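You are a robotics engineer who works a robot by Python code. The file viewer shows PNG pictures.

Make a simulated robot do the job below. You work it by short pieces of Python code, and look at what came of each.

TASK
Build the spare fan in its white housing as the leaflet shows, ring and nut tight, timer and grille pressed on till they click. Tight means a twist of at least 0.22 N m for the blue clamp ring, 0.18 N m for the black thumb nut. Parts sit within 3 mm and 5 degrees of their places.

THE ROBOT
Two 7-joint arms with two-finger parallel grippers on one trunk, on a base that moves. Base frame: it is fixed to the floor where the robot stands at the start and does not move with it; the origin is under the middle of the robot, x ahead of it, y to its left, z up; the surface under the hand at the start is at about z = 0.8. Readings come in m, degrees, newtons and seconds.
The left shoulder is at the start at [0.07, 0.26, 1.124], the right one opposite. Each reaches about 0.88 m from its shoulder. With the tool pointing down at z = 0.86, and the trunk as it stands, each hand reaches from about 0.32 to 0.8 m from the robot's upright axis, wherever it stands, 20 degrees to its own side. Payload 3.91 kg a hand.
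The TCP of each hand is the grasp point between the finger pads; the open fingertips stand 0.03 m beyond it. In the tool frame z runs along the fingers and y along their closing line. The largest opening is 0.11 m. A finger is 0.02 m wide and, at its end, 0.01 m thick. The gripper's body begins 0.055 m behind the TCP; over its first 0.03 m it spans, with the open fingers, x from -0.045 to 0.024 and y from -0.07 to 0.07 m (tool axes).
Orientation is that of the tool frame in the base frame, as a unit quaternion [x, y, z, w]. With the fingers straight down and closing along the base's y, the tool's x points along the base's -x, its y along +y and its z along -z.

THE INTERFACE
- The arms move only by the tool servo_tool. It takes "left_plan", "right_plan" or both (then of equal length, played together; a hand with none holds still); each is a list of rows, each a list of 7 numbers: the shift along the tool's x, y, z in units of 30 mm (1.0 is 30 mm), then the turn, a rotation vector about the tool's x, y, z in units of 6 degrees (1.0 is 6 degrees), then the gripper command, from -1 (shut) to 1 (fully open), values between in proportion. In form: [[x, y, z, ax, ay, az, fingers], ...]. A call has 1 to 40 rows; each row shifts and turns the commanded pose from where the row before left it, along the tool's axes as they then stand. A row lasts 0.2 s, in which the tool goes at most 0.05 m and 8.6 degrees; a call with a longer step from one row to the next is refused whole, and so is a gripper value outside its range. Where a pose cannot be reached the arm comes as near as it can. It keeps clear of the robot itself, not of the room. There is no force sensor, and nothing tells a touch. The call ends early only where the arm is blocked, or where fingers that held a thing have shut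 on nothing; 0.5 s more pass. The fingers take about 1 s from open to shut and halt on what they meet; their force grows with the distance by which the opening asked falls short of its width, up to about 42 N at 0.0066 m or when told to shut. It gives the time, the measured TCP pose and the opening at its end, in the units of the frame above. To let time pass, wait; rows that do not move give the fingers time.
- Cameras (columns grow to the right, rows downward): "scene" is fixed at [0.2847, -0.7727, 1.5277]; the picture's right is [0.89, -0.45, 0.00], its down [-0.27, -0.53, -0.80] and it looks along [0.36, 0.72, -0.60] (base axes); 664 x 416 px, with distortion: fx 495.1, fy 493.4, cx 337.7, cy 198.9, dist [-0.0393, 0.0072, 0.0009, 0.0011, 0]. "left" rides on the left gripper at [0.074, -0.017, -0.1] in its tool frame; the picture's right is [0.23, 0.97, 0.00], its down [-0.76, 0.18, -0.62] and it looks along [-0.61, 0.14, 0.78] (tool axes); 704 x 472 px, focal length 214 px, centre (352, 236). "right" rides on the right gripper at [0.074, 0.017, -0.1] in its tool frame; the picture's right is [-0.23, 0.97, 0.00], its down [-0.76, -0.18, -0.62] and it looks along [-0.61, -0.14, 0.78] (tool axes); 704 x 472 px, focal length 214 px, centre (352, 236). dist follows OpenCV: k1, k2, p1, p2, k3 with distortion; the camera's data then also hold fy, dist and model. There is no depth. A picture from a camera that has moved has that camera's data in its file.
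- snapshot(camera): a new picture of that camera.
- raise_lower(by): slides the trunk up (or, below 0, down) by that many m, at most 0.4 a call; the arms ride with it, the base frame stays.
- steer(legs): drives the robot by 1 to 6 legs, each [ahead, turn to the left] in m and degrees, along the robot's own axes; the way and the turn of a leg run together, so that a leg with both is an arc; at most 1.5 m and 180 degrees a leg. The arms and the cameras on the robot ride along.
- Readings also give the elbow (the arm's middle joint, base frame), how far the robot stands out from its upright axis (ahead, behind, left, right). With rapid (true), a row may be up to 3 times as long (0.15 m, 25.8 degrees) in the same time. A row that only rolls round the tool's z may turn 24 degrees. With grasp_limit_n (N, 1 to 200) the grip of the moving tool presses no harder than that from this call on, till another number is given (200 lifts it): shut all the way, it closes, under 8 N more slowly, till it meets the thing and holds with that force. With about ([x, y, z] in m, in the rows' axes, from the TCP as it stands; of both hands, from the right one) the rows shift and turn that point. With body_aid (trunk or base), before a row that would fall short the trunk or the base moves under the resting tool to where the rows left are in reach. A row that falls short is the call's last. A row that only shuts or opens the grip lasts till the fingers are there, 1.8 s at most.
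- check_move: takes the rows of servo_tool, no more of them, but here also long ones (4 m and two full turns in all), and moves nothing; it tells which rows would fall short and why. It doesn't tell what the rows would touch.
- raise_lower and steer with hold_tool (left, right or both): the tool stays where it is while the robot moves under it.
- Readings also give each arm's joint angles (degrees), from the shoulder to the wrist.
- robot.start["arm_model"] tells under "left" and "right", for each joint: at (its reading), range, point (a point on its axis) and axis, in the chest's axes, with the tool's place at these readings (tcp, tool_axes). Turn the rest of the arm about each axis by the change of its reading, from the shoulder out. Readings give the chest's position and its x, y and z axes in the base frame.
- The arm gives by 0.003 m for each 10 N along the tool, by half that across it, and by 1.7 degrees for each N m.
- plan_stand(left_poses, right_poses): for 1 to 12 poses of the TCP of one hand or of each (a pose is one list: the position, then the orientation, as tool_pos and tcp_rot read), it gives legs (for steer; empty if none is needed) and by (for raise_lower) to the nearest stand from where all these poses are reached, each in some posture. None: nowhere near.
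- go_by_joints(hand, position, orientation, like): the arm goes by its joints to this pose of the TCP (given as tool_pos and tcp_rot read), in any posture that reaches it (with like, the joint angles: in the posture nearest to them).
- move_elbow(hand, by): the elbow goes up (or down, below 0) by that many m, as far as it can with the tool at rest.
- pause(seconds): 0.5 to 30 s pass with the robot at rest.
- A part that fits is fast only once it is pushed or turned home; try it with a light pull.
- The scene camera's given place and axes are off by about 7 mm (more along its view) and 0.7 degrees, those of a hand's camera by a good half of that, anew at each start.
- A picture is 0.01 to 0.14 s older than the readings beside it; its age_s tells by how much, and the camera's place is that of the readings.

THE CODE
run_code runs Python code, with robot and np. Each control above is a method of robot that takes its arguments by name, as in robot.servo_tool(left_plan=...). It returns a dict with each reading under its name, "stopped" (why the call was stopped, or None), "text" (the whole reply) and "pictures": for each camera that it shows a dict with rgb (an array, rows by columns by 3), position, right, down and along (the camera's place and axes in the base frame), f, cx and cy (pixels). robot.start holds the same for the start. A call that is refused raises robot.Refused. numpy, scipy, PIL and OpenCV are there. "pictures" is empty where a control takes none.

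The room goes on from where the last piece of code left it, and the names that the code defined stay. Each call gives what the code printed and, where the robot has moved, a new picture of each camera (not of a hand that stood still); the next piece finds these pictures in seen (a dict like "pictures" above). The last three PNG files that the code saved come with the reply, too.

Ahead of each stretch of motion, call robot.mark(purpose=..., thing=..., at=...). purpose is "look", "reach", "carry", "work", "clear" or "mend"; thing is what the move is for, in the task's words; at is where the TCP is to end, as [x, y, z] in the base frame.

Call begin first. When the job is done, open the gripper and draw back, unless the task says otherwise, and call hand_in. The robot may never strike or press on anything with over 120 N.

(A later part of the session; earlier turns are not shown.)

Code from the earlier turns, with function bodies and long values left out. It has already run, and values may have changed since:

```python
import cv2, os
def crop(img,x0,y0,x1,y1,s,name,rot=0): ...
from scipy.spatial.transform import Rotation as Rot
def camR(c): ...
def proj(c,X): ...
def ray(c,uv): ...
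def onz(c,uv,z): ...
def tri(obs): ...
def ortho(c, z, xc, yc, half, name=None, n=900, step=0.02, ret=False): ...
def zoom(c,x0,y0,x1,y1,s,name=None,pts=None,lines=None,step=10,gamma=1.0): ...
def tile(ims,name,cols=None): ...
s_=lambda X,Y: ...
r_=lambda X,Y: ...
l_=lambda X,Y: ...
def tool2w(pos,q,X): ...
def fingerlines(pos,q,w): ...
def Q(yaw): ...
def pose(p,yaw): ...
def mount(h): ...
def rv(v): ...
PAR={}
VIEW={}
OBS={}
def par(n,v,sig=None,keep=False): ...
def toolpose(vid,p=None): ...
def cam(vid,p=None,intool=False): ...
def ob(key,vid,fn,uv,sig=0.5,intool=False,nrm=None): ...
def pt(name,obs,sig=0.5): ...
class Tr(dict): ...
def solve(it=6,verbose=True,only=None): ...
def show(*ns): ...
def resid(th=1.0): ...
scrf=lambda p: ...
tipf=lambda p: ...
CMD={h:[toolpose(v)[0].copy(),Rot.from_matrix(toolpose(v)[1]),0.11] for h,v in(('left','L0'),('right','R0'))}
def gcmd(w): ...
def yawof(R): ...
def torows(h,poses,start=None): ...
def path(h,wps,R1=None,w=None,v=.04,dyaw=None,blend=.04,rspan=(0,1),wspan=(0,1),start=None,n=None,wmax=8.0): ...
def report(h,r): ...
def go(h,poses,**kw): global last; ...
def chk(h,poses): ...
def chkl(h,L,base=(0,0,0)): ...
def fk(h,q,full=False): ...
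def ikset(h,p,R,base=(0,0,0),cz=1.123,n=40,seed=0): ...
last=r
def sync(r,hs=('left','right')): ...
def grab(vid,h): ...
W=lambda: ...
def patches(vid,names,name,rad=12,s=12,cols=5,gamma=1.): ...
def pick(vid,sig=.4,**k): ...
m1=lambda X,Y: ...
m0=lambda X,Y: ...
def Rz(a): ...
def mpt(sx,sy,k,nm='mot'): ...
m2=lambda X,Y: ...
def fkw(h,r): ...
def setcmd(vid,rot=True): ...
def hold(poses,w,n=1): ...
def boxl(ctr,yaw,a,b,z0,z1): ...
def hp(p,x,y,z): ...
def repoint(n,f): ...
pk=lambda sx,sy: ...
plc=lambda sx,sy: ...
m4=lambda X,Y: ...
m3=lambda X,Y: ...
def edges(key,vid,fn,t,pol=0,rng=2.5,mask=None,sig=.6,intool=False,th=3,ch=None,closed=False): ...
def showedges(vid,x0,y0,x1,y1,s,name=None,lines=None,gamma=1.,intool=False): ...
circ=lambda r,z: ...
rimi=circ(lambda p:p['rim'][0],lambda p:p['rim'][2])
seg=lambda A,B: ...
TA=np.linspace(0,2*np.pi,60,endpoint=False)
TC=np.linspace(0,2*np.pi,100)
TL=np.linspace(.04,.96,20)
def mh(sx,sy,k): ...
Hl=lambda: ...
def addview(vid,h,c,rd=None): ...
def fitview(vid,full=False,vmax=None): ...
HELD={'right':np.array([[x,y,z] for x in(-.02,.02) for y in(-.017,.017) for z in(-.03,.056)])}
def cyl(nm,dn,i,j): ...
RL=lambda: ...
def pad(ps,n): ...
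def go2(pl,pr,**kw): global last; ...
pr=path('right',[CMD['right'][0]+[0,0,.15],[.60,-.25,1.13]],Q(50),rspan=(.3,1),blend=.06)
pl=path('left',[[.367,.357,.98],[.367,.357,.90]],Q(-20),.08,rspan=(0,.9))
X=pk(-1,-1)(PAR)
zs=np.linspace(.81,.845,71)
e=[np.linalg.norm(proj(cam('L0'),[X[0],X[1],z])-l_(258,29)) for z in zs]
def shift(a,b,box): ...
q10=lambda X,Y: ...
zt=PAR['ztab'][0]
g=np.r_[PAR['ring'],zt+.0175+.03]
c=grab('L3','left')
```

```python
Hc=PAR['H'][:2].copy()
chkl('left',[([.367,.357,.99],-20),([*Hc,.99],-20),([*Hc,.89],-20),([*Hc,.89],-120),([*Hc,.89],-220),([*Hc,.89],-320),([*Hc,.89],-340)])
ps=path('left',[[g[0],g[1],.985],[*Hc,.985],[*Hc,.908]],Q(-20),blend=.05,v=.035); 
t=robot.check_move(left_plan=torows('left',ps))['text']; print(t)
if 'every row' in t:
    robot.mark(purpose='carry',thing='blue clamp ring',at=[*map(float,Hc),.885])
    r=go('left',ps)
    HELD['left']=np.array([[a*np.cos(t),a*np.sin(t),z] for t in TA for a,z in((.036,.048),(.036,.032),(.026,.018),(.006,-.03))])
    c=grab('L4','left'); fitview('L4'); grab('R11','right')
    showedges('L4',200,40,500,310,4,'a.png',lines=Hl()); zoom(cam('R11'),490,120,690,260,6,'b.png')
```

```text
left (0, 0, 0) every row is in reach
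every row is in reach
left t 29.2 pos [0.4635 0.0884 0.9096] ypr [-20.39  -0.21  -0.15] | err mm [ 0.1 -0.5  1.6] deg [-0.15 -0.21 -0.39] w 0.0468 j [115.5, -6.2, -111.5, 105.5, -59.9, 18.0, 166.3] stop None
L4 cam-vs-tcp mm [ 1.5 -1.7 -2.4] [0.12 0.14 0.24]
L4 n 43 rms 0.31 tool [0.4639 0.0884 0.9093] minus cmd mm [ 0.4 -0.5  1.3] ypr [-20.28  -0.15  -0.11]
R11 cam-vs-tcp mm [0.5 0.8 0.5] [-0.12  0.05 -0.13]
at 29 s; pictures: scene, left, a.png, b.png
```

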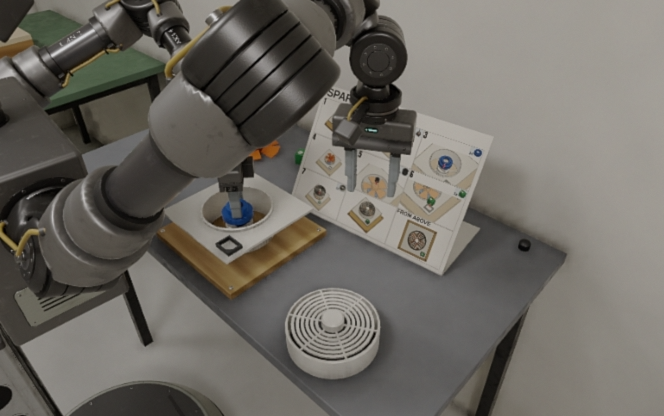

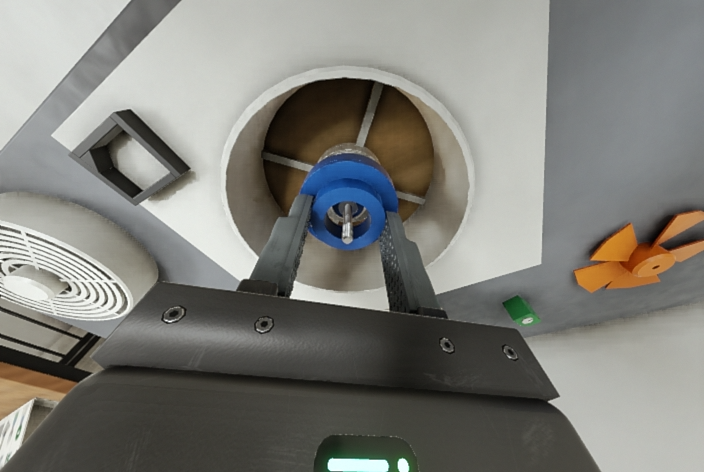

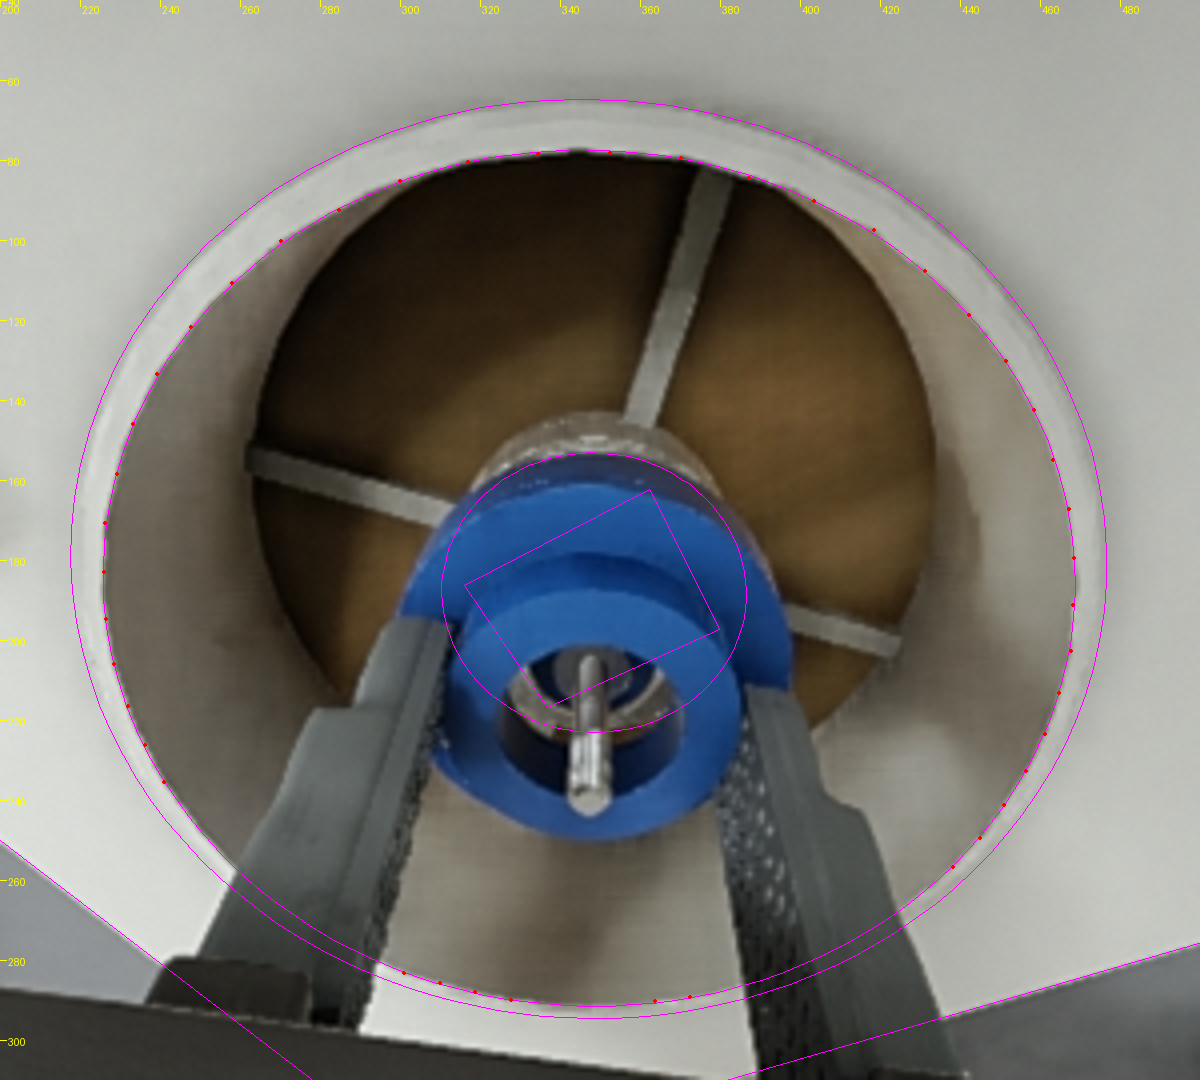

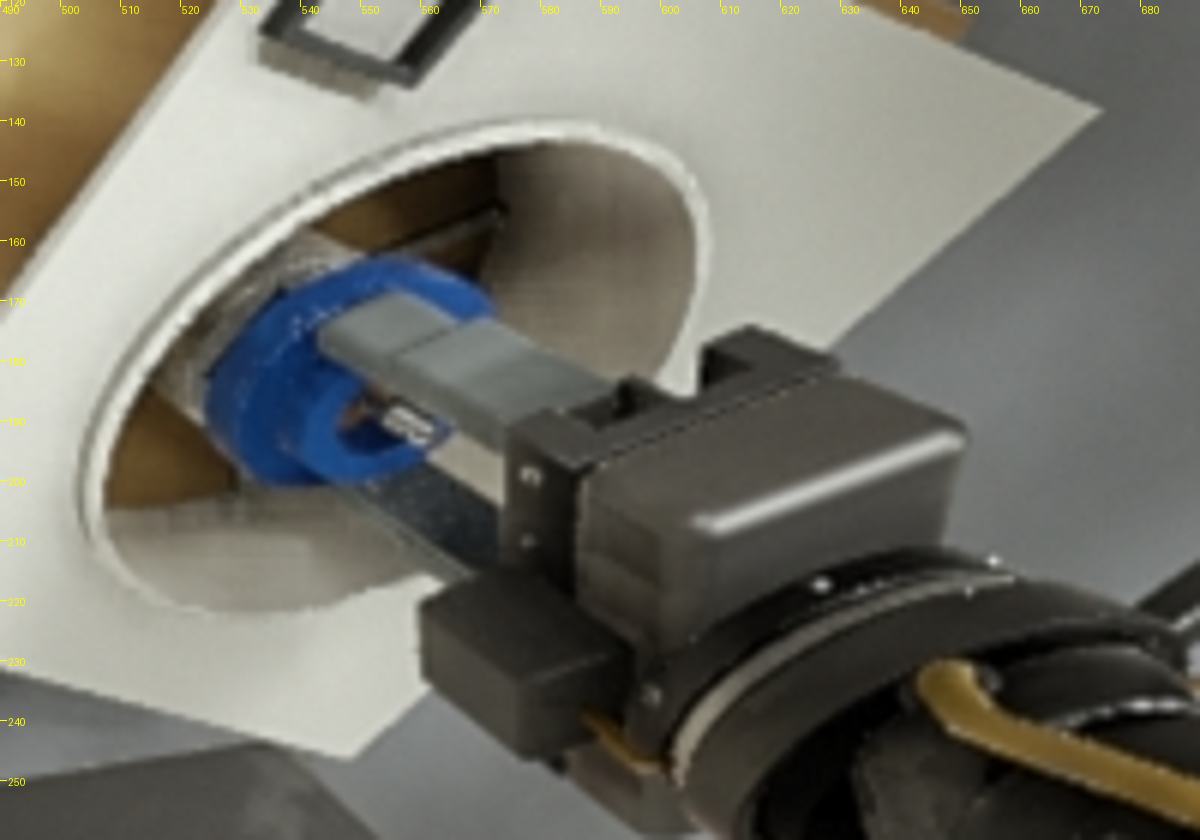

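```python
PC=[(1,1),(1,-1),(-1,-1),(-1,1),(1,1)]
_fv=fitview
def fitview(vid,full=False,quiet=False):
    import io,contextlib
    with contextlib.redirect_stdout(io.StringIO()): _fv(vid)
    h=VIEW[vid]['h']; mk=VIEW[vid]['mk']
    for rg in(3.5,1.5):
        n=[]
        for i in range(4):
            f=seg(plc(*PC[i]),plc(*PC[i+1])); t=np.linspace(.03,.97,24); c=cam(vid); t=t[(f(PAR,t)-c['position'])@c['along']>.02]
            n.append(int(edges('pl%d'%(i+1),vid,f,t,pol=PLP,mask=mk,rng=rg,th=12)) if len(t) else 0)
        solve(3,False,only=['v_'+vid])
    if full: solve()
    p,R=toolpose(vid); rms=lambda k:np.round(np.sqrt((OBS[(k,vid)][0](PAR)**2).mean())*.6,2) if (k,vid) in OBS else None
    print(vid,'n',n,'rms',[float(rms(k) or 0) for k in('rim','pl1','pl2','pl3','pl4')],'tool',p,'-cmd mm',np.round((p-CMD[h][0])*1e3,1),'rot-cmd',np.round((Rot.from_matrix(R)*CMD[h][1].inv()).as_rotvec(degrees=True),2),'ypr',np.round(yawof(Rot.from_matrix(R)),2))
    return p,R
for PLP in(1,-1): print(PLP,edges('tmp','L4',seg(plc(-1,1),plc(1,1)),TL,pol=PLP,th=12))
OBS.pop(('tmp','L4'),None)
par('rh',[0,0,.048],[.01,.0003,.01])
def cylh(nm,dn,i,j): return lambda p,t:np.stack([p[nm][0]+p[dn][i]*np.cos(t),p[nm][1]-p[dn][i]*np.sin(t),p[nm][2]-(0 if j is None else p[dn][j])+0*t],-1)
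OBS[('rhz','L3')]=(lambda p:np.array([(toolpose('L3',p)[0][2]-p['rh'][2]-p['ztab'][0])/.0003]),1)
def ringfit(v,nm='rh',ws=False):
  for it in range(2):
    edges('rhole',v,cylh(nm,'ringd',4,3),TA,pol=-1,ch=[-1,0,1],intool=True,mask=lambda u,v:abs(u-347)>8)
    edges('rbase',v,cylh(nm,'ringd',0,None),TA,pol=1,ch=[-1,0,1],mask=lambda u,v:(v<172),intool=True)
    edges('rskirt2',v,cylh(nm,'ringd',0,1),TA,pol=1,ch=[-1,0,1],mask=lambda u,v:(v<192)|((u>390)&(v<208)),intool=True)
    edges('rneck',v,cylh(nm,'ringd',2,3),TA,pol=1,ch=[-1,0,1],th=4,intool=True,mask=lambda u,v:(v<195)|(v>230))
    solve(3,False,only=[nm])
ringfit('L4'); show('rh')
RH=lambda nm='rh':[cylh(nm,'ringd',*a)(PAR,TC) for a in[(0,None),(0,1),(2,1),(2,3),(4,3)]]
showedges('L4',280,135,405,260,8,'a.png',lines=RH(),intool=True,gamma=.7)
tile([zoom(cam('L4'),60,100,200,215,7,gamma=.6),zoom(cam('R10'),525,90,590,145,10,gamma=.6)],'b.png')
patches('L4',['dial','fanhole','shaft'],'c.png')
```

```text
1 0
-1 14
rh [ 0.0021 -0.      0.0481] +- [0.0001 0.0001 0.0002]
at 29 s; pictures: a.png, b.png, c.png
```

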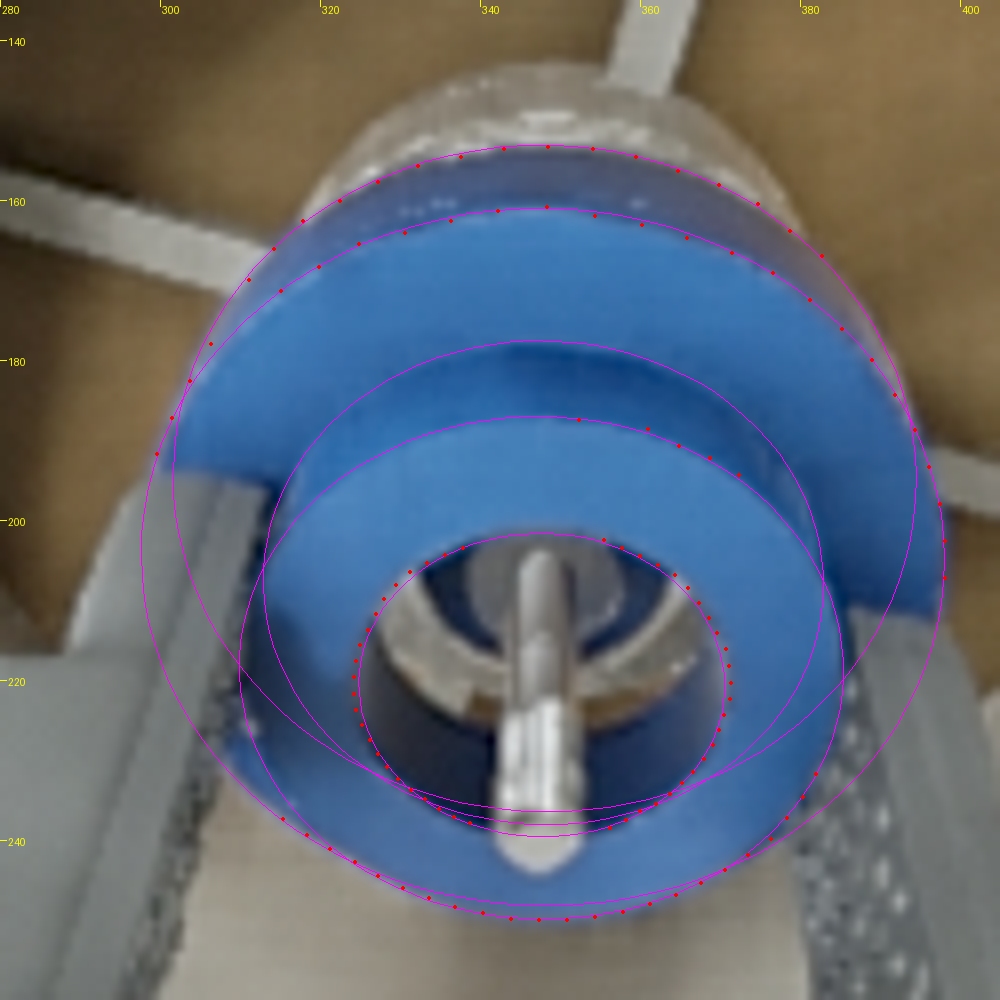

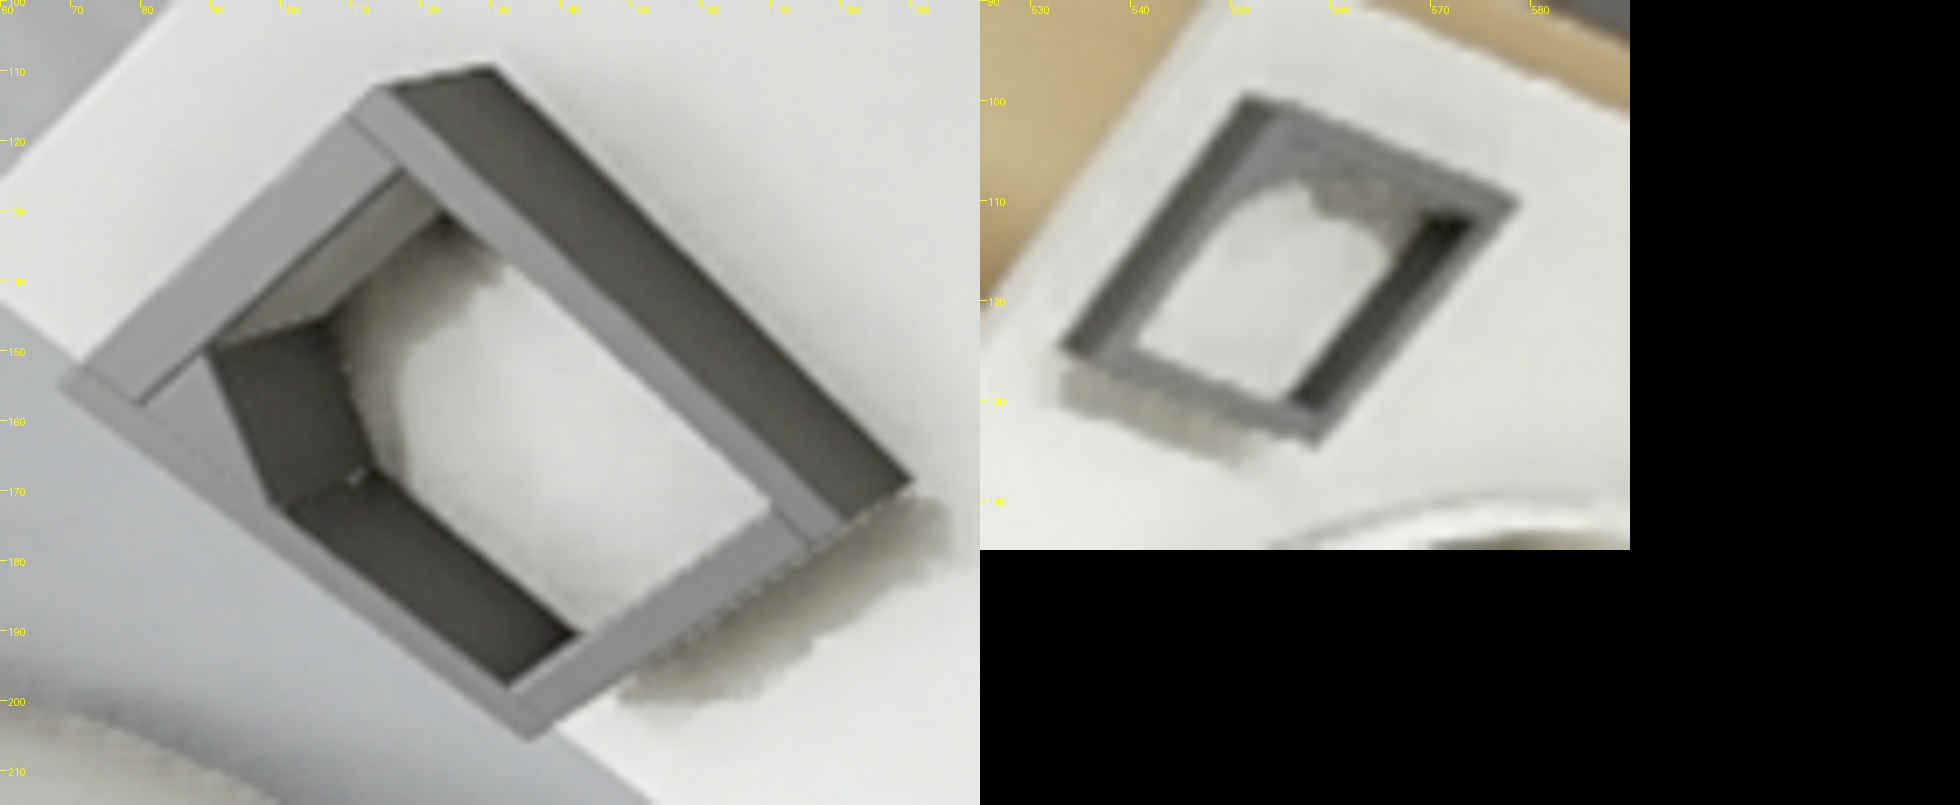

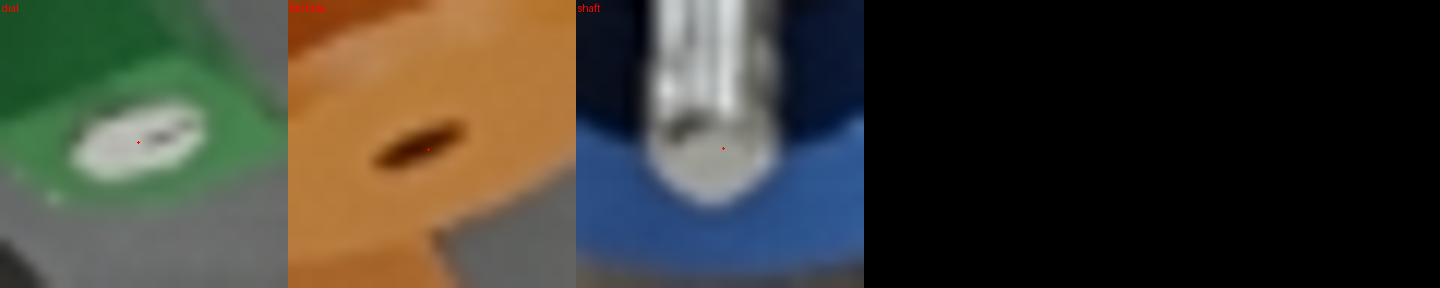

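```python
PLP=-1
par('sock',[-.085,-.085,.013,.017,.016,.0205,.884,.008],.01)  # cx,cy,inner a,b,outer a,b,ztop,chamfer
def sk(sx,sy,o=0,top=1,cx=0,cy=0): return lambda p:hp(p,p['sock'][0]+sx*p['sock'][2+2*o]+cx*p['sock'][7],p['sock'][1]+sy*p['sock'][3+2*o]+cy*p['sock'][7],p['sock'][6] if top else p['plate'][1])
k4=lambda X,Y:(60+X/7,100+Y/7); k10=lambda X,Y:(525+(X-980)/10,90+Y/10)
for n,f,o in[('so1',sk(-1,1,1),{'L4':k4(380,84),'R10':k10(1523,200),'R4':(240+1243/4.5,173/4.5)}),('so2',sk(-1,1,1,0),{'L4':k4(493,62)}),('so3',sk(1,1,1,0),{'L4':k4(916,481),'R4':(240+941/4.5,256/4.5)}),
 ('so4',sk(1,1,1),{'L4':k4(846,523),'R10':k10(1317,449),'R4':(240+968/4.5,252/4.5)}),('so5',sk(1,-1,1),{'L4':k4(528,742)}),('so6',sk(-1,-1,1),{'L4':k4(54,385)}),('so7',sk(-1,-1,1,0),{'R10':k10(1246,90)}),('so8',sk(1,-1,1,0),{'R10':k10(1055,349)}),
 ('si1',sk(-1,1),{'L4':k4(405,167)}),('si2',sk(1,1),{'L4':k4(773,505),'R10':k10(1310,412)}),('si3',sk(1,-1),{'L4':k4(508,686),'R10':k10(1133,345)}),('si4',sk(-1,-1),{'L4':k4(137,405)}),('si5',sk(-1,-1,cy=1),{'L4':k4(203,346)}),('si6',sk(-1,-1,cx=1),{'L4':k4(271,502)})]:
    for v,uv in o.items(): ob(n,v,f,uv,.4)
pick('L4',dial=(138,141),fanhole=(420,145),shaft=(712,157))
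fitview('L4'); solve(); resid(.6); show('m_left','m_right','H','sock','rh','shaft','boss','rim','ringd')
p,R=toolpose('L4'); print('ring rel housing',(p+R@PAR['rh']-np.r_[PAR['H'][:2],PAR['boss'][1]])*1e3)
try: print(robot.check_move(left_plan=[[0,0,0,0,0,3.5,-1]]*3,about=[.002,0,0])['text'])
except Exception as e: print(e)
```

```text
L4 n [7, 0, 0, 17] rms [1.1, 0.13, 0.0, 0.0, 0.59] tool [0.466  0.0904 0.9065] -cmd mm [ 2.5  1.5 -1.5] rot-cmd [ 0.26 -0.14 -0.21] ypr [-20.21  -0.14   0.26]
chi 0.7152752770723778 1119
('plateNR', 'S0') [-0.9 -0.6]
('plateNR', 'R10') [1.2 1. ]
('screwNL', 'S0') [ 1.  -0.3]
('rim', 'L4') [ 0.1 -0.   0.1  0.   0.2  0.2  0.6 -0.4 -0.2  0.2]
('si2', 'R10') [0.9 0.4]
m_left [ 0.0025 -0.0072  0.0046  0.0077  0.0045  0.0016] +- [0.0002 0.0004 0.0007 0.0013 0.0011 0.0009]
m_right [-0.0054  0.0019 -0.0008 -0.0011  0.0028  0.0017] +- [0.0001 0.0004 0.0007 0.0011 0.0009 0.0008]
H [0.4635 0.0888 0.3604] +- [0.0003 0.0003 0.0012]
sock [-0.0882 -0.0878  0.0135  0.0173  0.0172  0.0211  0.8862  0.0088] +- [0.0002 0.0002 0.0001 0.0001 0.0001 0.0001 0.0008 0.0002]
rh [ 0.0022 -0.      0.0477] +- [0.0004 0.0001 0.0009]
shaft [0.4636 0.0887 0.9049] +- [0.0004 0.0004 0.0008]
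boss [0.0302 0.845 ] +- [0.0002 0.0008]
rim [0.0747 0.079  0.8848] +- [0.0001 1.     0.0007]
ringd [0.0338 0.0147 0.0238 0.0276 0.0145] +- [0.0001 0.0004 0.0001 0.0004 0.0001]
ring rel housing [-1.677   0.1634 16.3667]
every row is in reach
at 29 s; pictures: scene
```

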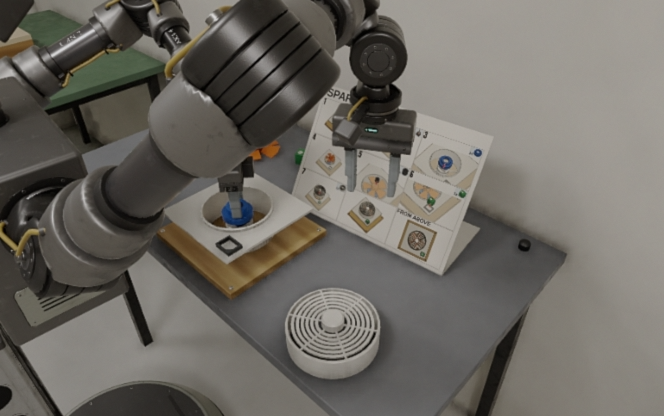

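```python
fitview('L4'); solve(4); resid(.6); show('H','rh','shaft','boss')
p,R=toolpose('L4'); print('ring rel housing',(p+R@PAR['rh']-np.r_[PAR['H'][:2],PAR['boss'][1]])*1e3)
setcmd('L4'); Hc=PAR['H'][:2].copy(); zb=PAR['boss'][1]; Rt=Q(-20)
at=lambda z:np.r_[Hc,z]-Rt.apply(PAR['rh'])
r=go('left',path('left',[at(zb+.011),at(zb-.004)],Rt,v=.005,blend=.003,rspan=(0,.3)))
def ringstate(vid):
    grab(vid,'left'); p,R=fitview(vid); nm='rh'+vid; par(nm,PAR['rh'],[.003,.0003,.003]); ringfit(vid,nm)
    print('in hand',PAR[nm]*1e3,'ring rel boss top mm',np.round((p+R@PAR[nm]-np.r_[PAR['H'][:2],PAR['boss'][1]])*1e3,2))
ringstate('L5')
showedges('L5',280,135,405,280,7,'a.png',lines=RH('rhL5'),intool=True,gamma=.7)
```

```text
L4 n [7, 8, 11, 17] rms [0.38, 0.18, 0.3, 0.2, 0.17] tool [0.4638 0.0882 0.9092] -cmd mm [ 0.4 -0.6  1.2] rot-cmd [-0.04 -0.14 -0.29] ypr [-20.29  -0.14  -0.04]
chi 0.5123120162106958 1164
('plateNR', 'S0') [-0.9 -0.7]
('plateNR', 'R10') [1.3 1. ]
('screwNL', 'S0') [ 1.  -0.3]
('si2', 'R10') [0.9 0.5]
H [0.4635 0.0888 0.3599] +- [0.0003 0.0003 0.0011]
rh [ 0.0022 -0.      0.0477] +- [0.0004 0.0001 0.0009]
shaft [0.4637 0.0887 0.905 ] +- [0.0004 0.0004 0.0008]
boss [0.0302 0.845 ] +- [0.0002 0.0008]
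ring rel housing [-1.6352  0.1308 16.6569]
cmd shift mm [ 0.4 -0.6  1.3]
left t 30.7 pos [0.4652 0.0882 0.889 ] ypr [-19.81  -0.11  -0.02] | err mm [-0.4  0.1  0.4] deg [-0.02 -0.11  0.19] w 0.047 j [113.1, -6.9, -112.8, 104.7, -59.6, 15.9, 166.3] stop None
L5 cam-vs-tcp mm [ 0.8 -1.4 -0.9] [0.07 0.09 0.09]
L5 n [7, 6, 10, 17] rms [0.37, 0.17, 0.1, 0.08, 0.1] tool [0.4649 0.0882 0.8892] -cmd mm [-0.7  0.1  0.6] rot-cmd [-0.03 -0.01  0.25] ypr [-19.75  -0.01  -0.03]
in hand [ 2.1931 -0.0508 47.5962] ring rel boss top mm [-0.64  0.05 -3.33]
at 31 s; pictures: scene, left, a.png
```

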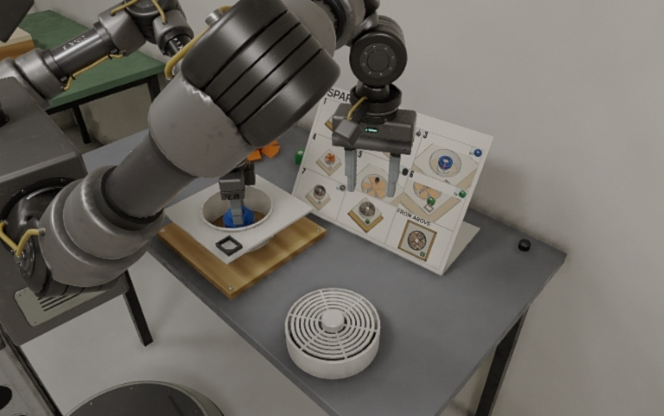

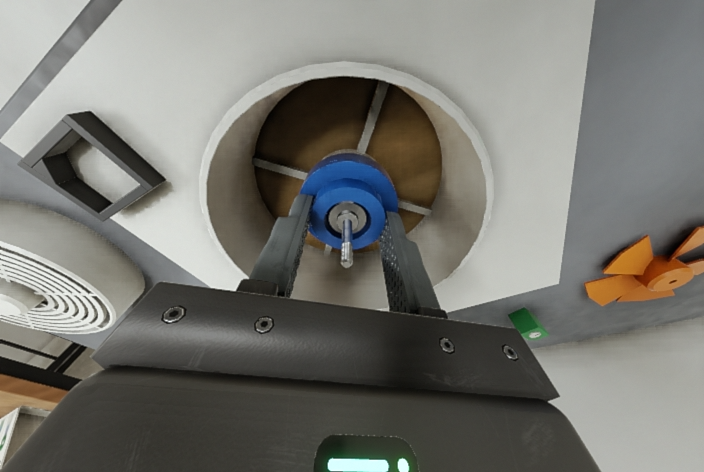

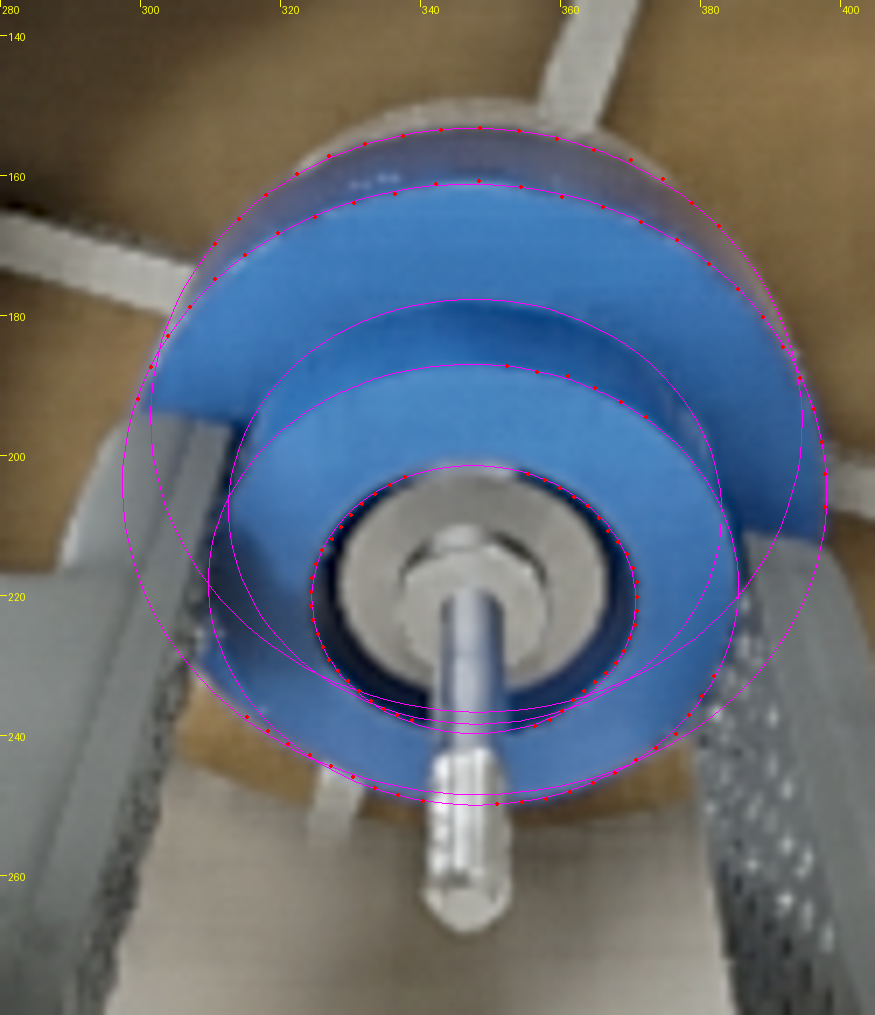

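```python
robot.mark(purpose='work',thing='blue clamp ring',at=[*map(float,Hc),.882])
r=go('left',path('left',[at(zb-.007)],v=.003))
ringstate('L6')
```

```text
left t 31.4 pos [0.4652 0.0882 0.889 ] ypr [-19.7   -0.21  -0.15] | err mm [-0.4  0.1  3.4] deg [-0.15 -0.21  0.3 ] w 0.0471 j [113.0, -6.8, -112.8, 104.8, -59.7, 15.7, 166.4] stop None
L6 cam-vs-tcp mm [-0.1 -1.8 -1.2] [0.09 0.02 0.08]
L6 n [7, 6, 10, 17] rms [0.36, 0.15, 0.15, 0.11, 0.1] tool [0.4649 0.0883 0.8892] -cmd mm [-0.7  0.1  3.6] rot-cmd [-0.1  -0.13  0.31] ypr [-19.69  -0.13  -0.1 ]
in hand [ 2.1817 -0.0459 47.6704] ring rel boss top mm [-0.56  0.02 -3.41]
at 31 s; pictures: scene
```

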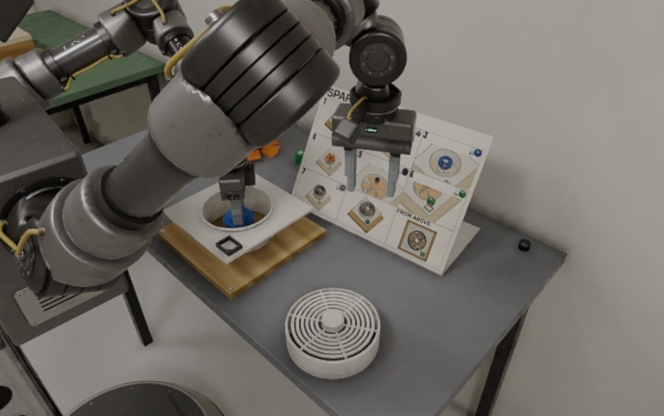

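```python
def turn(h,deg,dz=0,about=(0,0,0),step=20,w=None,**kw):
    # deg>0: clockwise seen from above; dz>0: down
    global last
    n=int(np.ceil(abs(deg)/step)); p,R,w0=CMD[h]; w=w0 if w is None else w; a=np.array([about[0],about[1],0.])
    vel=np.ones(n) if n<4 else np.r_[.5,np.ones(n-1),.5]; vel/=vel.sum()
    rows=[[0,0,float(dz*f/.03),0,0,float(deg*f/6),gcmd(w)] for f in vel]
    if np.abs(a).max()>0: kw['about']=list(map(float,a))
    r=robot.servo_tool(**{h+'_plan':rows},**kw); last=r
    R2=R*Rot.from_euler('z',deg,degrees=True); CMD[h]=[p+R.apply(a+[0,0,dz])-R2.apply(a),R2,w]; report(h,r)
    if r['stopped']: print(r['text'])
    return r
r=turn('left',160,0,(.0019,0),grasp_limit_n=14)
ringstate('L7')
showedges('L7',280,135,405,280,7,'a.png',lines=RH('rhL7'),intool=True,gamma=.7)
```

```text
left t 33.5 pos [0.4611 0.0882 0.8867] ypr [-179.54   -0.12   -0.11] | err mm [-0.8 -0.6  1.1] deg [-0.11 -0.11  0.46] w 0.047 j [120.5, -10.3, -122.6, 107.0, -45.6, 18.3, 11.1] stop None
L7 cam-vs-tcp mm [-1.1 -0.6 -0.7] [ 0.05 -0.06  0.01]
L7 n [0, 14, 0, 12] rms [0.35, 0.0, 0.09, 0.0, 0.09] tool [0.4616 0.0889 0.8877] -cmd mm [-0.3  0.2  2.1] rot-cmd [-0.06 -0.17  0.46] ypr [-179.54   -0.17   -0.06]
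in hand [ 2.0904  0.017  47.5768] ring rel boss top mm [ 0.36  0.05 -4.8 ]
at 34 s; pictures: scene, left, a.png
```

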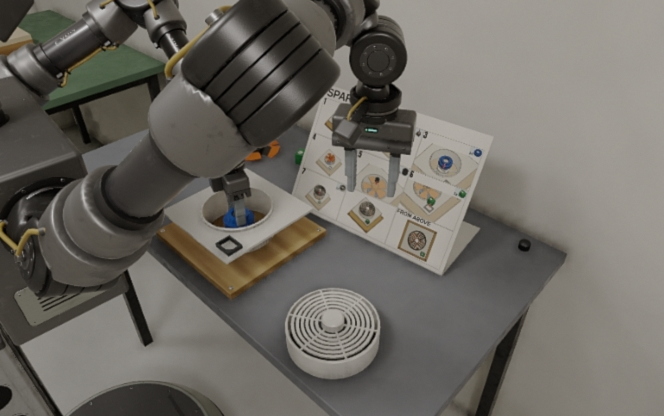

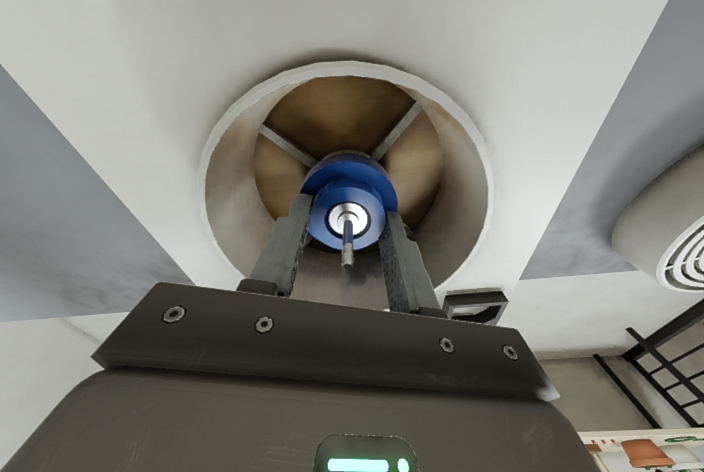

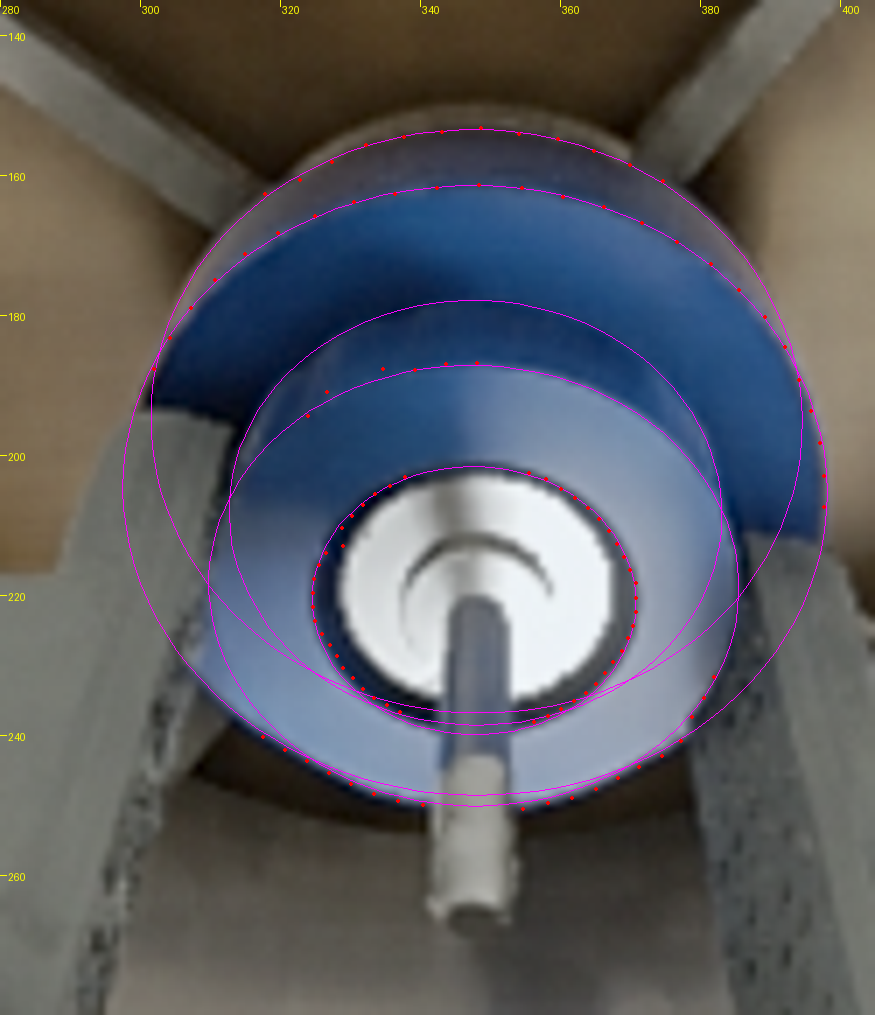

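```python
r=turn('left',172,.001,(.0017,0))
ringstate('L8')
print(r['text'])
```

```text
left t 36.0 pos [0.4646 0.0886 0.8856] ypr [ 8.02 -0.24 -0.21] | err mm [-0.7 -0.4  1. ] deg [-0.21 -0.24  0.02] w 0.047 j [122.3, -11.8, -126.1, 106.5, -41.0, 19.3, -160.7] stop None
L8 cam-vs-tcp mm [ 1.6 -1.1  0.1] [ 0.13 -0.01  0.  ]
L8 n [0, 10, 0, 19] rms [0.32, 0.0, 0.14, 0.0, 0.05] tool [0.4651 0.089  0.8863] -cmd mm [-0.2 -0.   1.6] rot-cmd [-0.15 -0.24  0.04] ypr [ 8.04 -0.24 -0.15]
in hand [ 2.2135 -0.0183 47.8105] ring rel boss top mm [-0.37 -0.3  -6.52]
time: 36.0
left_tool_pos: [0.4646, 0.0886, 0.8856]
left_tcp_rot: [-0.07, 0.998, -0.002, 0.002]
left_gripper_width: 0.047
left_joint angles: [122.3, -11.8, -126.1, 106.5, -41.0, 19.3, -160.7]
left_elbow: [0.3848, 0.261, 1.3021]
right_tool_pos: [0.5983, -0.2487, 1.1314]
right_tcp_rot: [-0.423, 0.906, 0.0, 0.002]
right_gripper_width: 0.0496
right_joint angles: [153.1, 39.3, -139.2, 102.3, -80.3, 42.6, 101.1]
right_elbow: [0.3961, -0.3999, 1.384]
left joints allow a turn about the tool's z of: [10.0, -340.0]
trunk travel left (down, up): [-0.634, 0.306]
robot x, y, heading: [0.0484, 0.0078, 15.1]
stands out: [0.516, 0.284, 0.327, 0.568]
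chest position: [0.05, 0.007, 1.1238]
chest axes: [[0.965, 0.2623, -0.0001], [-0.2623, 0.965, -0.0001], [0.0001, 0.0001, 1.0]]
at 36 s; pictures: scene, left
```

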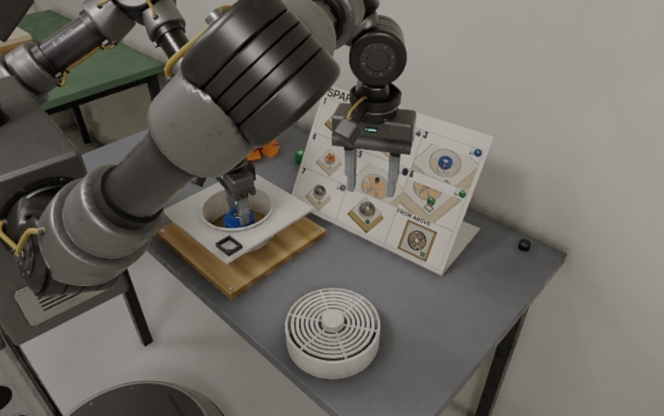

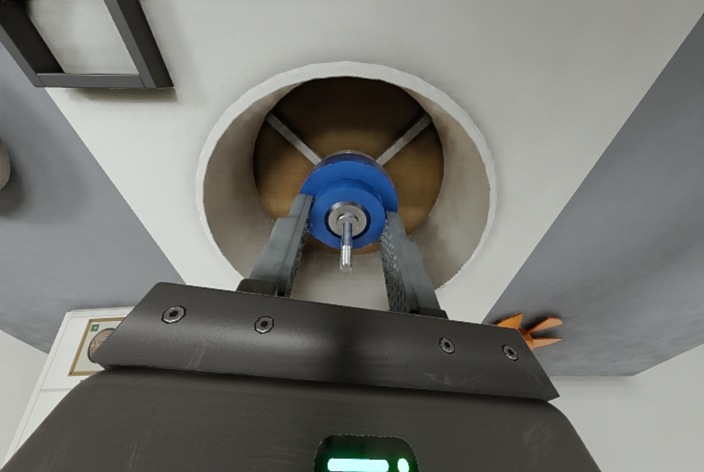

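```python
def rollposes(start,deg,step=23.5,dz=0):
    p,R,w=start; n=int(np.ceil(abs(deg)/step)); vel=np.ones(n) if n<4 else np.r_[.5,np.ones(n-1),.5]; u=np.cumsum(vel)/vel.sum()
    return [(p+R.apply([0,0,dz*f]),R*Rot.from_euler('z',deg*f,degrees=True),w) for f in u]
_tr=torows
def torows(h,poses,start=None): return [[0. if abs(x)<1e-7 else x for x in row] for row in _tr(h,poses,start)]
p,R,w=CMD['left']; p1=p+[0,0,.0012]; p2=np.r_[Hc+[.0002,0],p1[2]]
ps=[(p1,R,0),(p1,R,.06),(p2,R*Rot.from_euler('z',-6,degrees=True),.06)]
ps+=rollposes(ps[-1],-318); ps=hold(ps,0)
r=go('left',ps)
PAR['rh9']=None; PAR.pop('rh9')
def ringstate(vid,init=(0,0,.0475)):
    grab(vid,'left'); p,R=fitview(vid); nm='rh'+vid; par(nm,init,[.003,.0005,.003]); ringfit(vid,nm)
    print('in hand',PAR[nm]*1e3,'ring rel boss top mm',np.round((p+R@PAR[nm]-np.r_[PAR['H'][:2],PAR['boss'][1]])*1e3,2))
ringstate('L9')
r=turn('left',160,.0018)
ringstate('L10')
```

```text
left t 41.6 pos [0.4635 0.0871 0.8849] ypr [-27.66  -0.03   0.11] | err mm [-0.2 -1.7 -0.9] deg [ 0.11 -0.03  0.34] w 0.0473 j [105.5, -4.8, -103.9, 103.5, -71.7, 11.5, 155.4] stop None
L9 cam-vs-tcp mm [-0.3  0.5 -1.1] [-0.04  0.02 -0.07]
L9 n [9, 3, 12, 16] rms [0.36, 0.1, 0.19, 0.15, 0.15] tool [0.4631 0.0889 0.8859] -cmd mm [-0.5  0.   0.1] rot-cmd [0.08 0.05 0.27] ypr [-27.73   0.05   0.08]
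in hand [ 0.3391 -0.0823 47.21  ] ring rel boss top mm [-0.7   0.17 -6.29]
left t 43.8 pos [0.464  0.0884 0.8844] ypr [172.09   0.12  -0.11] | err mm [ 0.3 -0.4  0.4] deg [-0.11  0.12  0.09] w 0.0473 j [117.4, -9.1, -119.8, 105.8, -50.2, 17.6, 0.8] stop None
L10 cam-vs-tcp mm [-0.7  0.5 -1.5] [0.09 0.   0.02]
L10 n [2, 13, 0, 10] rms [0.44, 0.3, 0.12, 0.0, 0.03] tool [0.4638 0.0889 0.8846] -cmd mm [0.1 0.  0.5] rot-cmd [-0.02  0.13  0.06] ypr [172.06   0.13  -0.02]
in hand [ 0.2334  0.0019 47.1277] ring rel boss top mm [ 0.45 -0.01 -7.51]
at 44 s; pictures: scene, left
```

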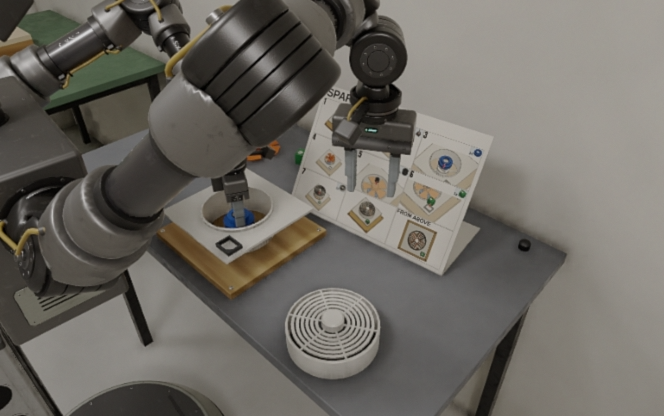

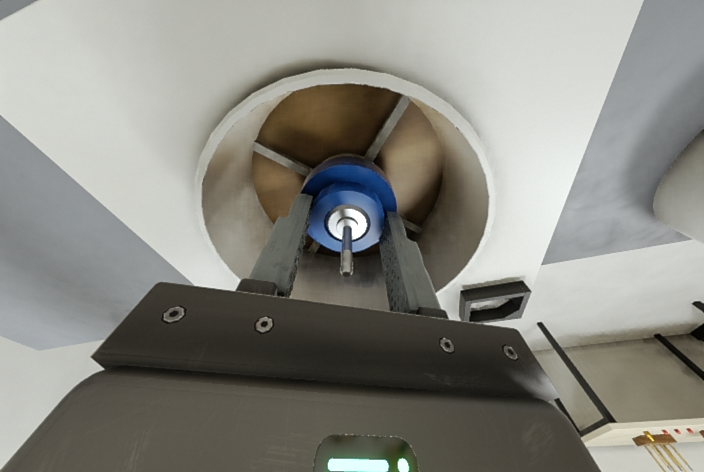

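```python
def lag(h,r): return (Rot.from_quat(r[h+'_tcp_rot'])*CMD[h][1].inv()).as_rotvec(degrees=True)[2]
for k in(11,12):
    r=turn('left',82,.0007); ringstate('L%d'%k)
    if lag('left',r)>.7: break
```

```text
left t 45.5 pos [0.4636 0.0881 0.8836] ypr [90.   -0.16 -0.  ] | err mm [-0.1 -0.7  0.3] deg [ 0.   -0.16 -0.  ] w 0.0473 j [119.9, -10.4, -122.8, 106.5, -45.7, 18.2, -79.8] stop None
L11 cam-vs-tcp mm [ 0.7 -0.1 -1.5] [-0.11  0.09 -0.01]
L11 n [7, 0, 5, 0] rms [0.36, 0.2, 0.0, 0.17, 0.0] tool [0.4635 0.0886 0.8838] -cmd mm [-0.1 -0.3  0.4] rot-cmd [-0.04 -0.1  -0.01] ypr [89.99 -0.1  -0.04]
in hand [ 0.3144 -0.0323 47.2571] ring rel boss top mm [ 0.17 -0.62 -8.45]
left t 47.1 pos [0.4627 0.0878 0.8836] ypr [ 7.68  0.   -0.  ] | err mm [-1. -1.  1.] deg [ 0.    0.   -0.32] w 0.0473 j [121.4, -11.7, -125.4, 106.5, -42.2, 18.9, -161.1] stop None
L12 cam-vs-tcp mm [ 1.4 -0.2 -1.3] [ 0.03 -0.02  0.02]
L12 n [0, 10, 0, 17] rms [0.34, 0.0, 0.11, 0.0, 0.06] tool [0.4631 0.0886 0.8831] -cmd mm [-0.5 -0.2  0.5] rot-cmd [-0.03  0.   -0.31] ypr [ 7.69  0.   -0.03]
in hand [ 0.1997 -0.     47.1585] ring rel boss top mm [-0.54 -0.25 -9.01]
at 47 s; pictures: scene, left
```

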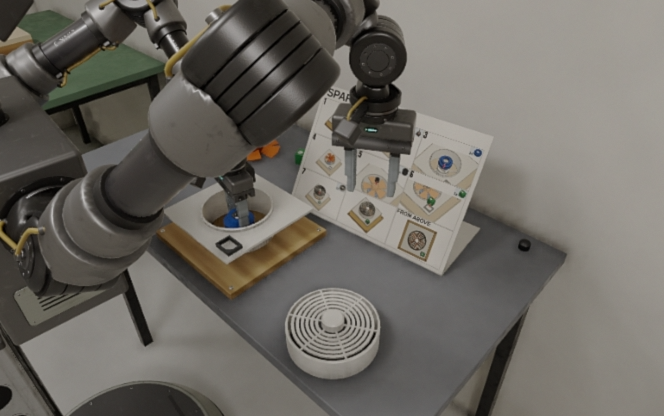

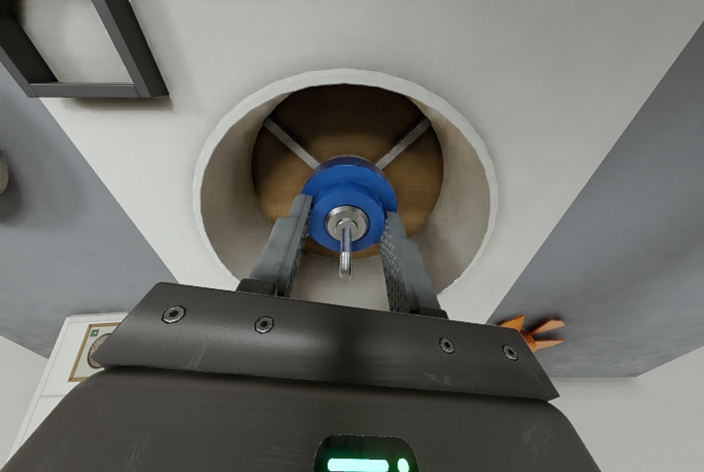

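```python
p,R,w=CMD['left']
ps=[(p,R,.06)]; ps+=rollposes(ps[-1],-328,dz=-.0003); ps=hold(ps,0)
r=go('left',ps); ringstate('L13'); l0=lag('left',r)
for k in(14,15,16,17):
    r=turn('left',82,.0007); ringstate('L%d'%k)
    z=lambda k:toolpose('L%d'%k)[0][2]-PAR['rhL%d'%k][2]
    if lag('left',r)>l0+.5 or z(k-1)-z(k)<.0003: break
```

```text
left t 52.5 pos [0.4637 0.0869 0.8831] ypr [-23.9   -0.09  -0.14] | err mm [ 0.  -1.9  0.2] deg [-0.14 -0.09  0.1 ] w 0.0472 j [105.1, -4.8, -103.8, 103.6, -71.8, 11.0, 159.2] stop None
L13 cam-vs-tcp mm [ 0.6 -0.5 -1.2] [ 0.1  -0.04  0.07]
L13 n [7, 4, 11, 16] rms [0.36, 0.09, 0.17, 0.1, 0.15] tool [0.4636 0.0887 0.8826] -cmd mm [-0.1 -0.2 -0.3] rot-cmd [-0.06 -0.06  0.13] ypr [-23.87  -0.06  -0.06]
in hand [ 0.7511 -0.0917 46.6542] ring rel boss top mm [-0.56  0.02 -9.04]
left t 54.6 pos [0.4627 0.0883 0.8828] ypr [-106.26    0.02   -0.16] | err mm [-1.  -0.5  0.6] deg [-0.16  0.02 -0.26] w 0.046 j [110.0, -6.1, -110.4, 104.5, -63.1, 13.9, 78.9] stop None
L14 cam-vs-tcp mm [ 1.2 -2.2 -3.2] [0.06 0.02 0.19]
L14 n [6, 4, 7, 4] rms [0.48, 0.21, 0.2, 0.15, 0.12] tool [0.4632 0.0885 0.8818] -cmd mm [-0.5 -0.4 -0.5] rot-cmd [-0.12  0.06 -0.17] ypr [-106.17    0.06   -0.12]
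in hand [ 0.983  -0.0703 46.0188] ring rel boss top mm [-0.13  0.52 -9.22]
at 55 s; pictures: scene, left
```

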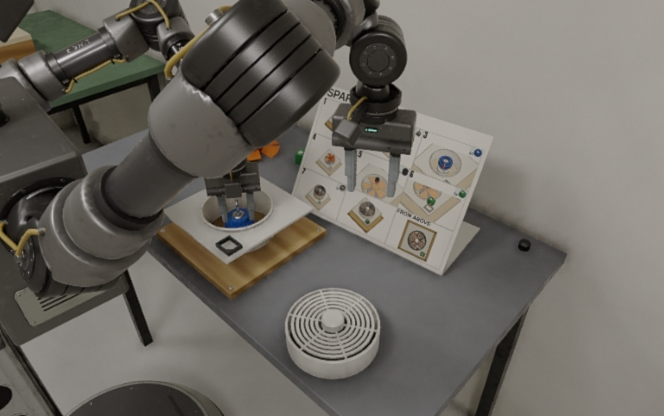

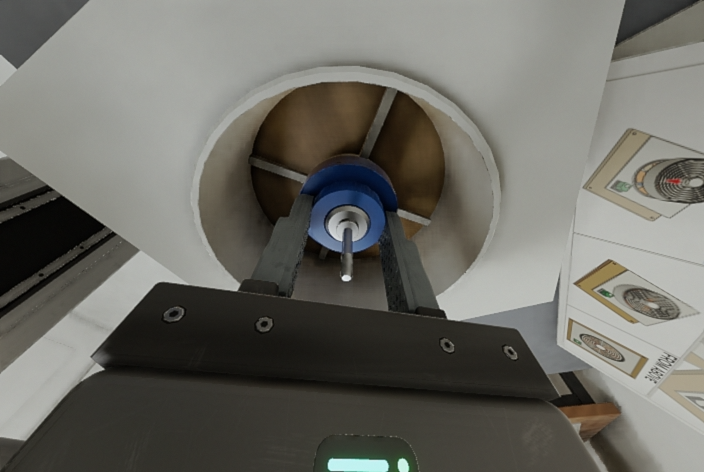

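```python
p,R,w=CMD['left']
r=go('left',[(p,R,0),(p,R,0)]+rollposes((p,R,0),1.5,step=.75),grasp_limit_n=32); ringstate('L15',(0.001,0,.046))
tile([zoom(cam(v),290,145,405,290,6,gamma=.7) for v in('L13','L14','L15')],'a.png')
```

```text
left t 55.5 pos [0.4627 0.0883 0.8828] ypr [-106.42    0.28   -0.21] | err mm [-1.  -0.5  0.6] deg [-0.2   0.28  1.08] w 0.0454 j [110.0, -6.2, -110.4, 104.4, -63.2, 14.0, 78.6] stop None
L15 cam-vs-tcp mm [ 0.2 -1.7 -2.4] [ 0.17 -0.06 -0.02]
L15 n [8, 4, 7, 5] rms [0.48, 0.37, 0.19, 0.23, 0.13] tool [0.4633 0.0885 0.8817] -cmd mm [-0.4 -0.4 -0.6] rot-cmd [-0.08  0.18  1.02] ypr [-106.48    0.18   -0.08]
in hand [ 0.9987 -0.0643 45.9373] ring rel boss top mm [-0.11  0.55 -9.23]
at 55 s; pictures: scene
```

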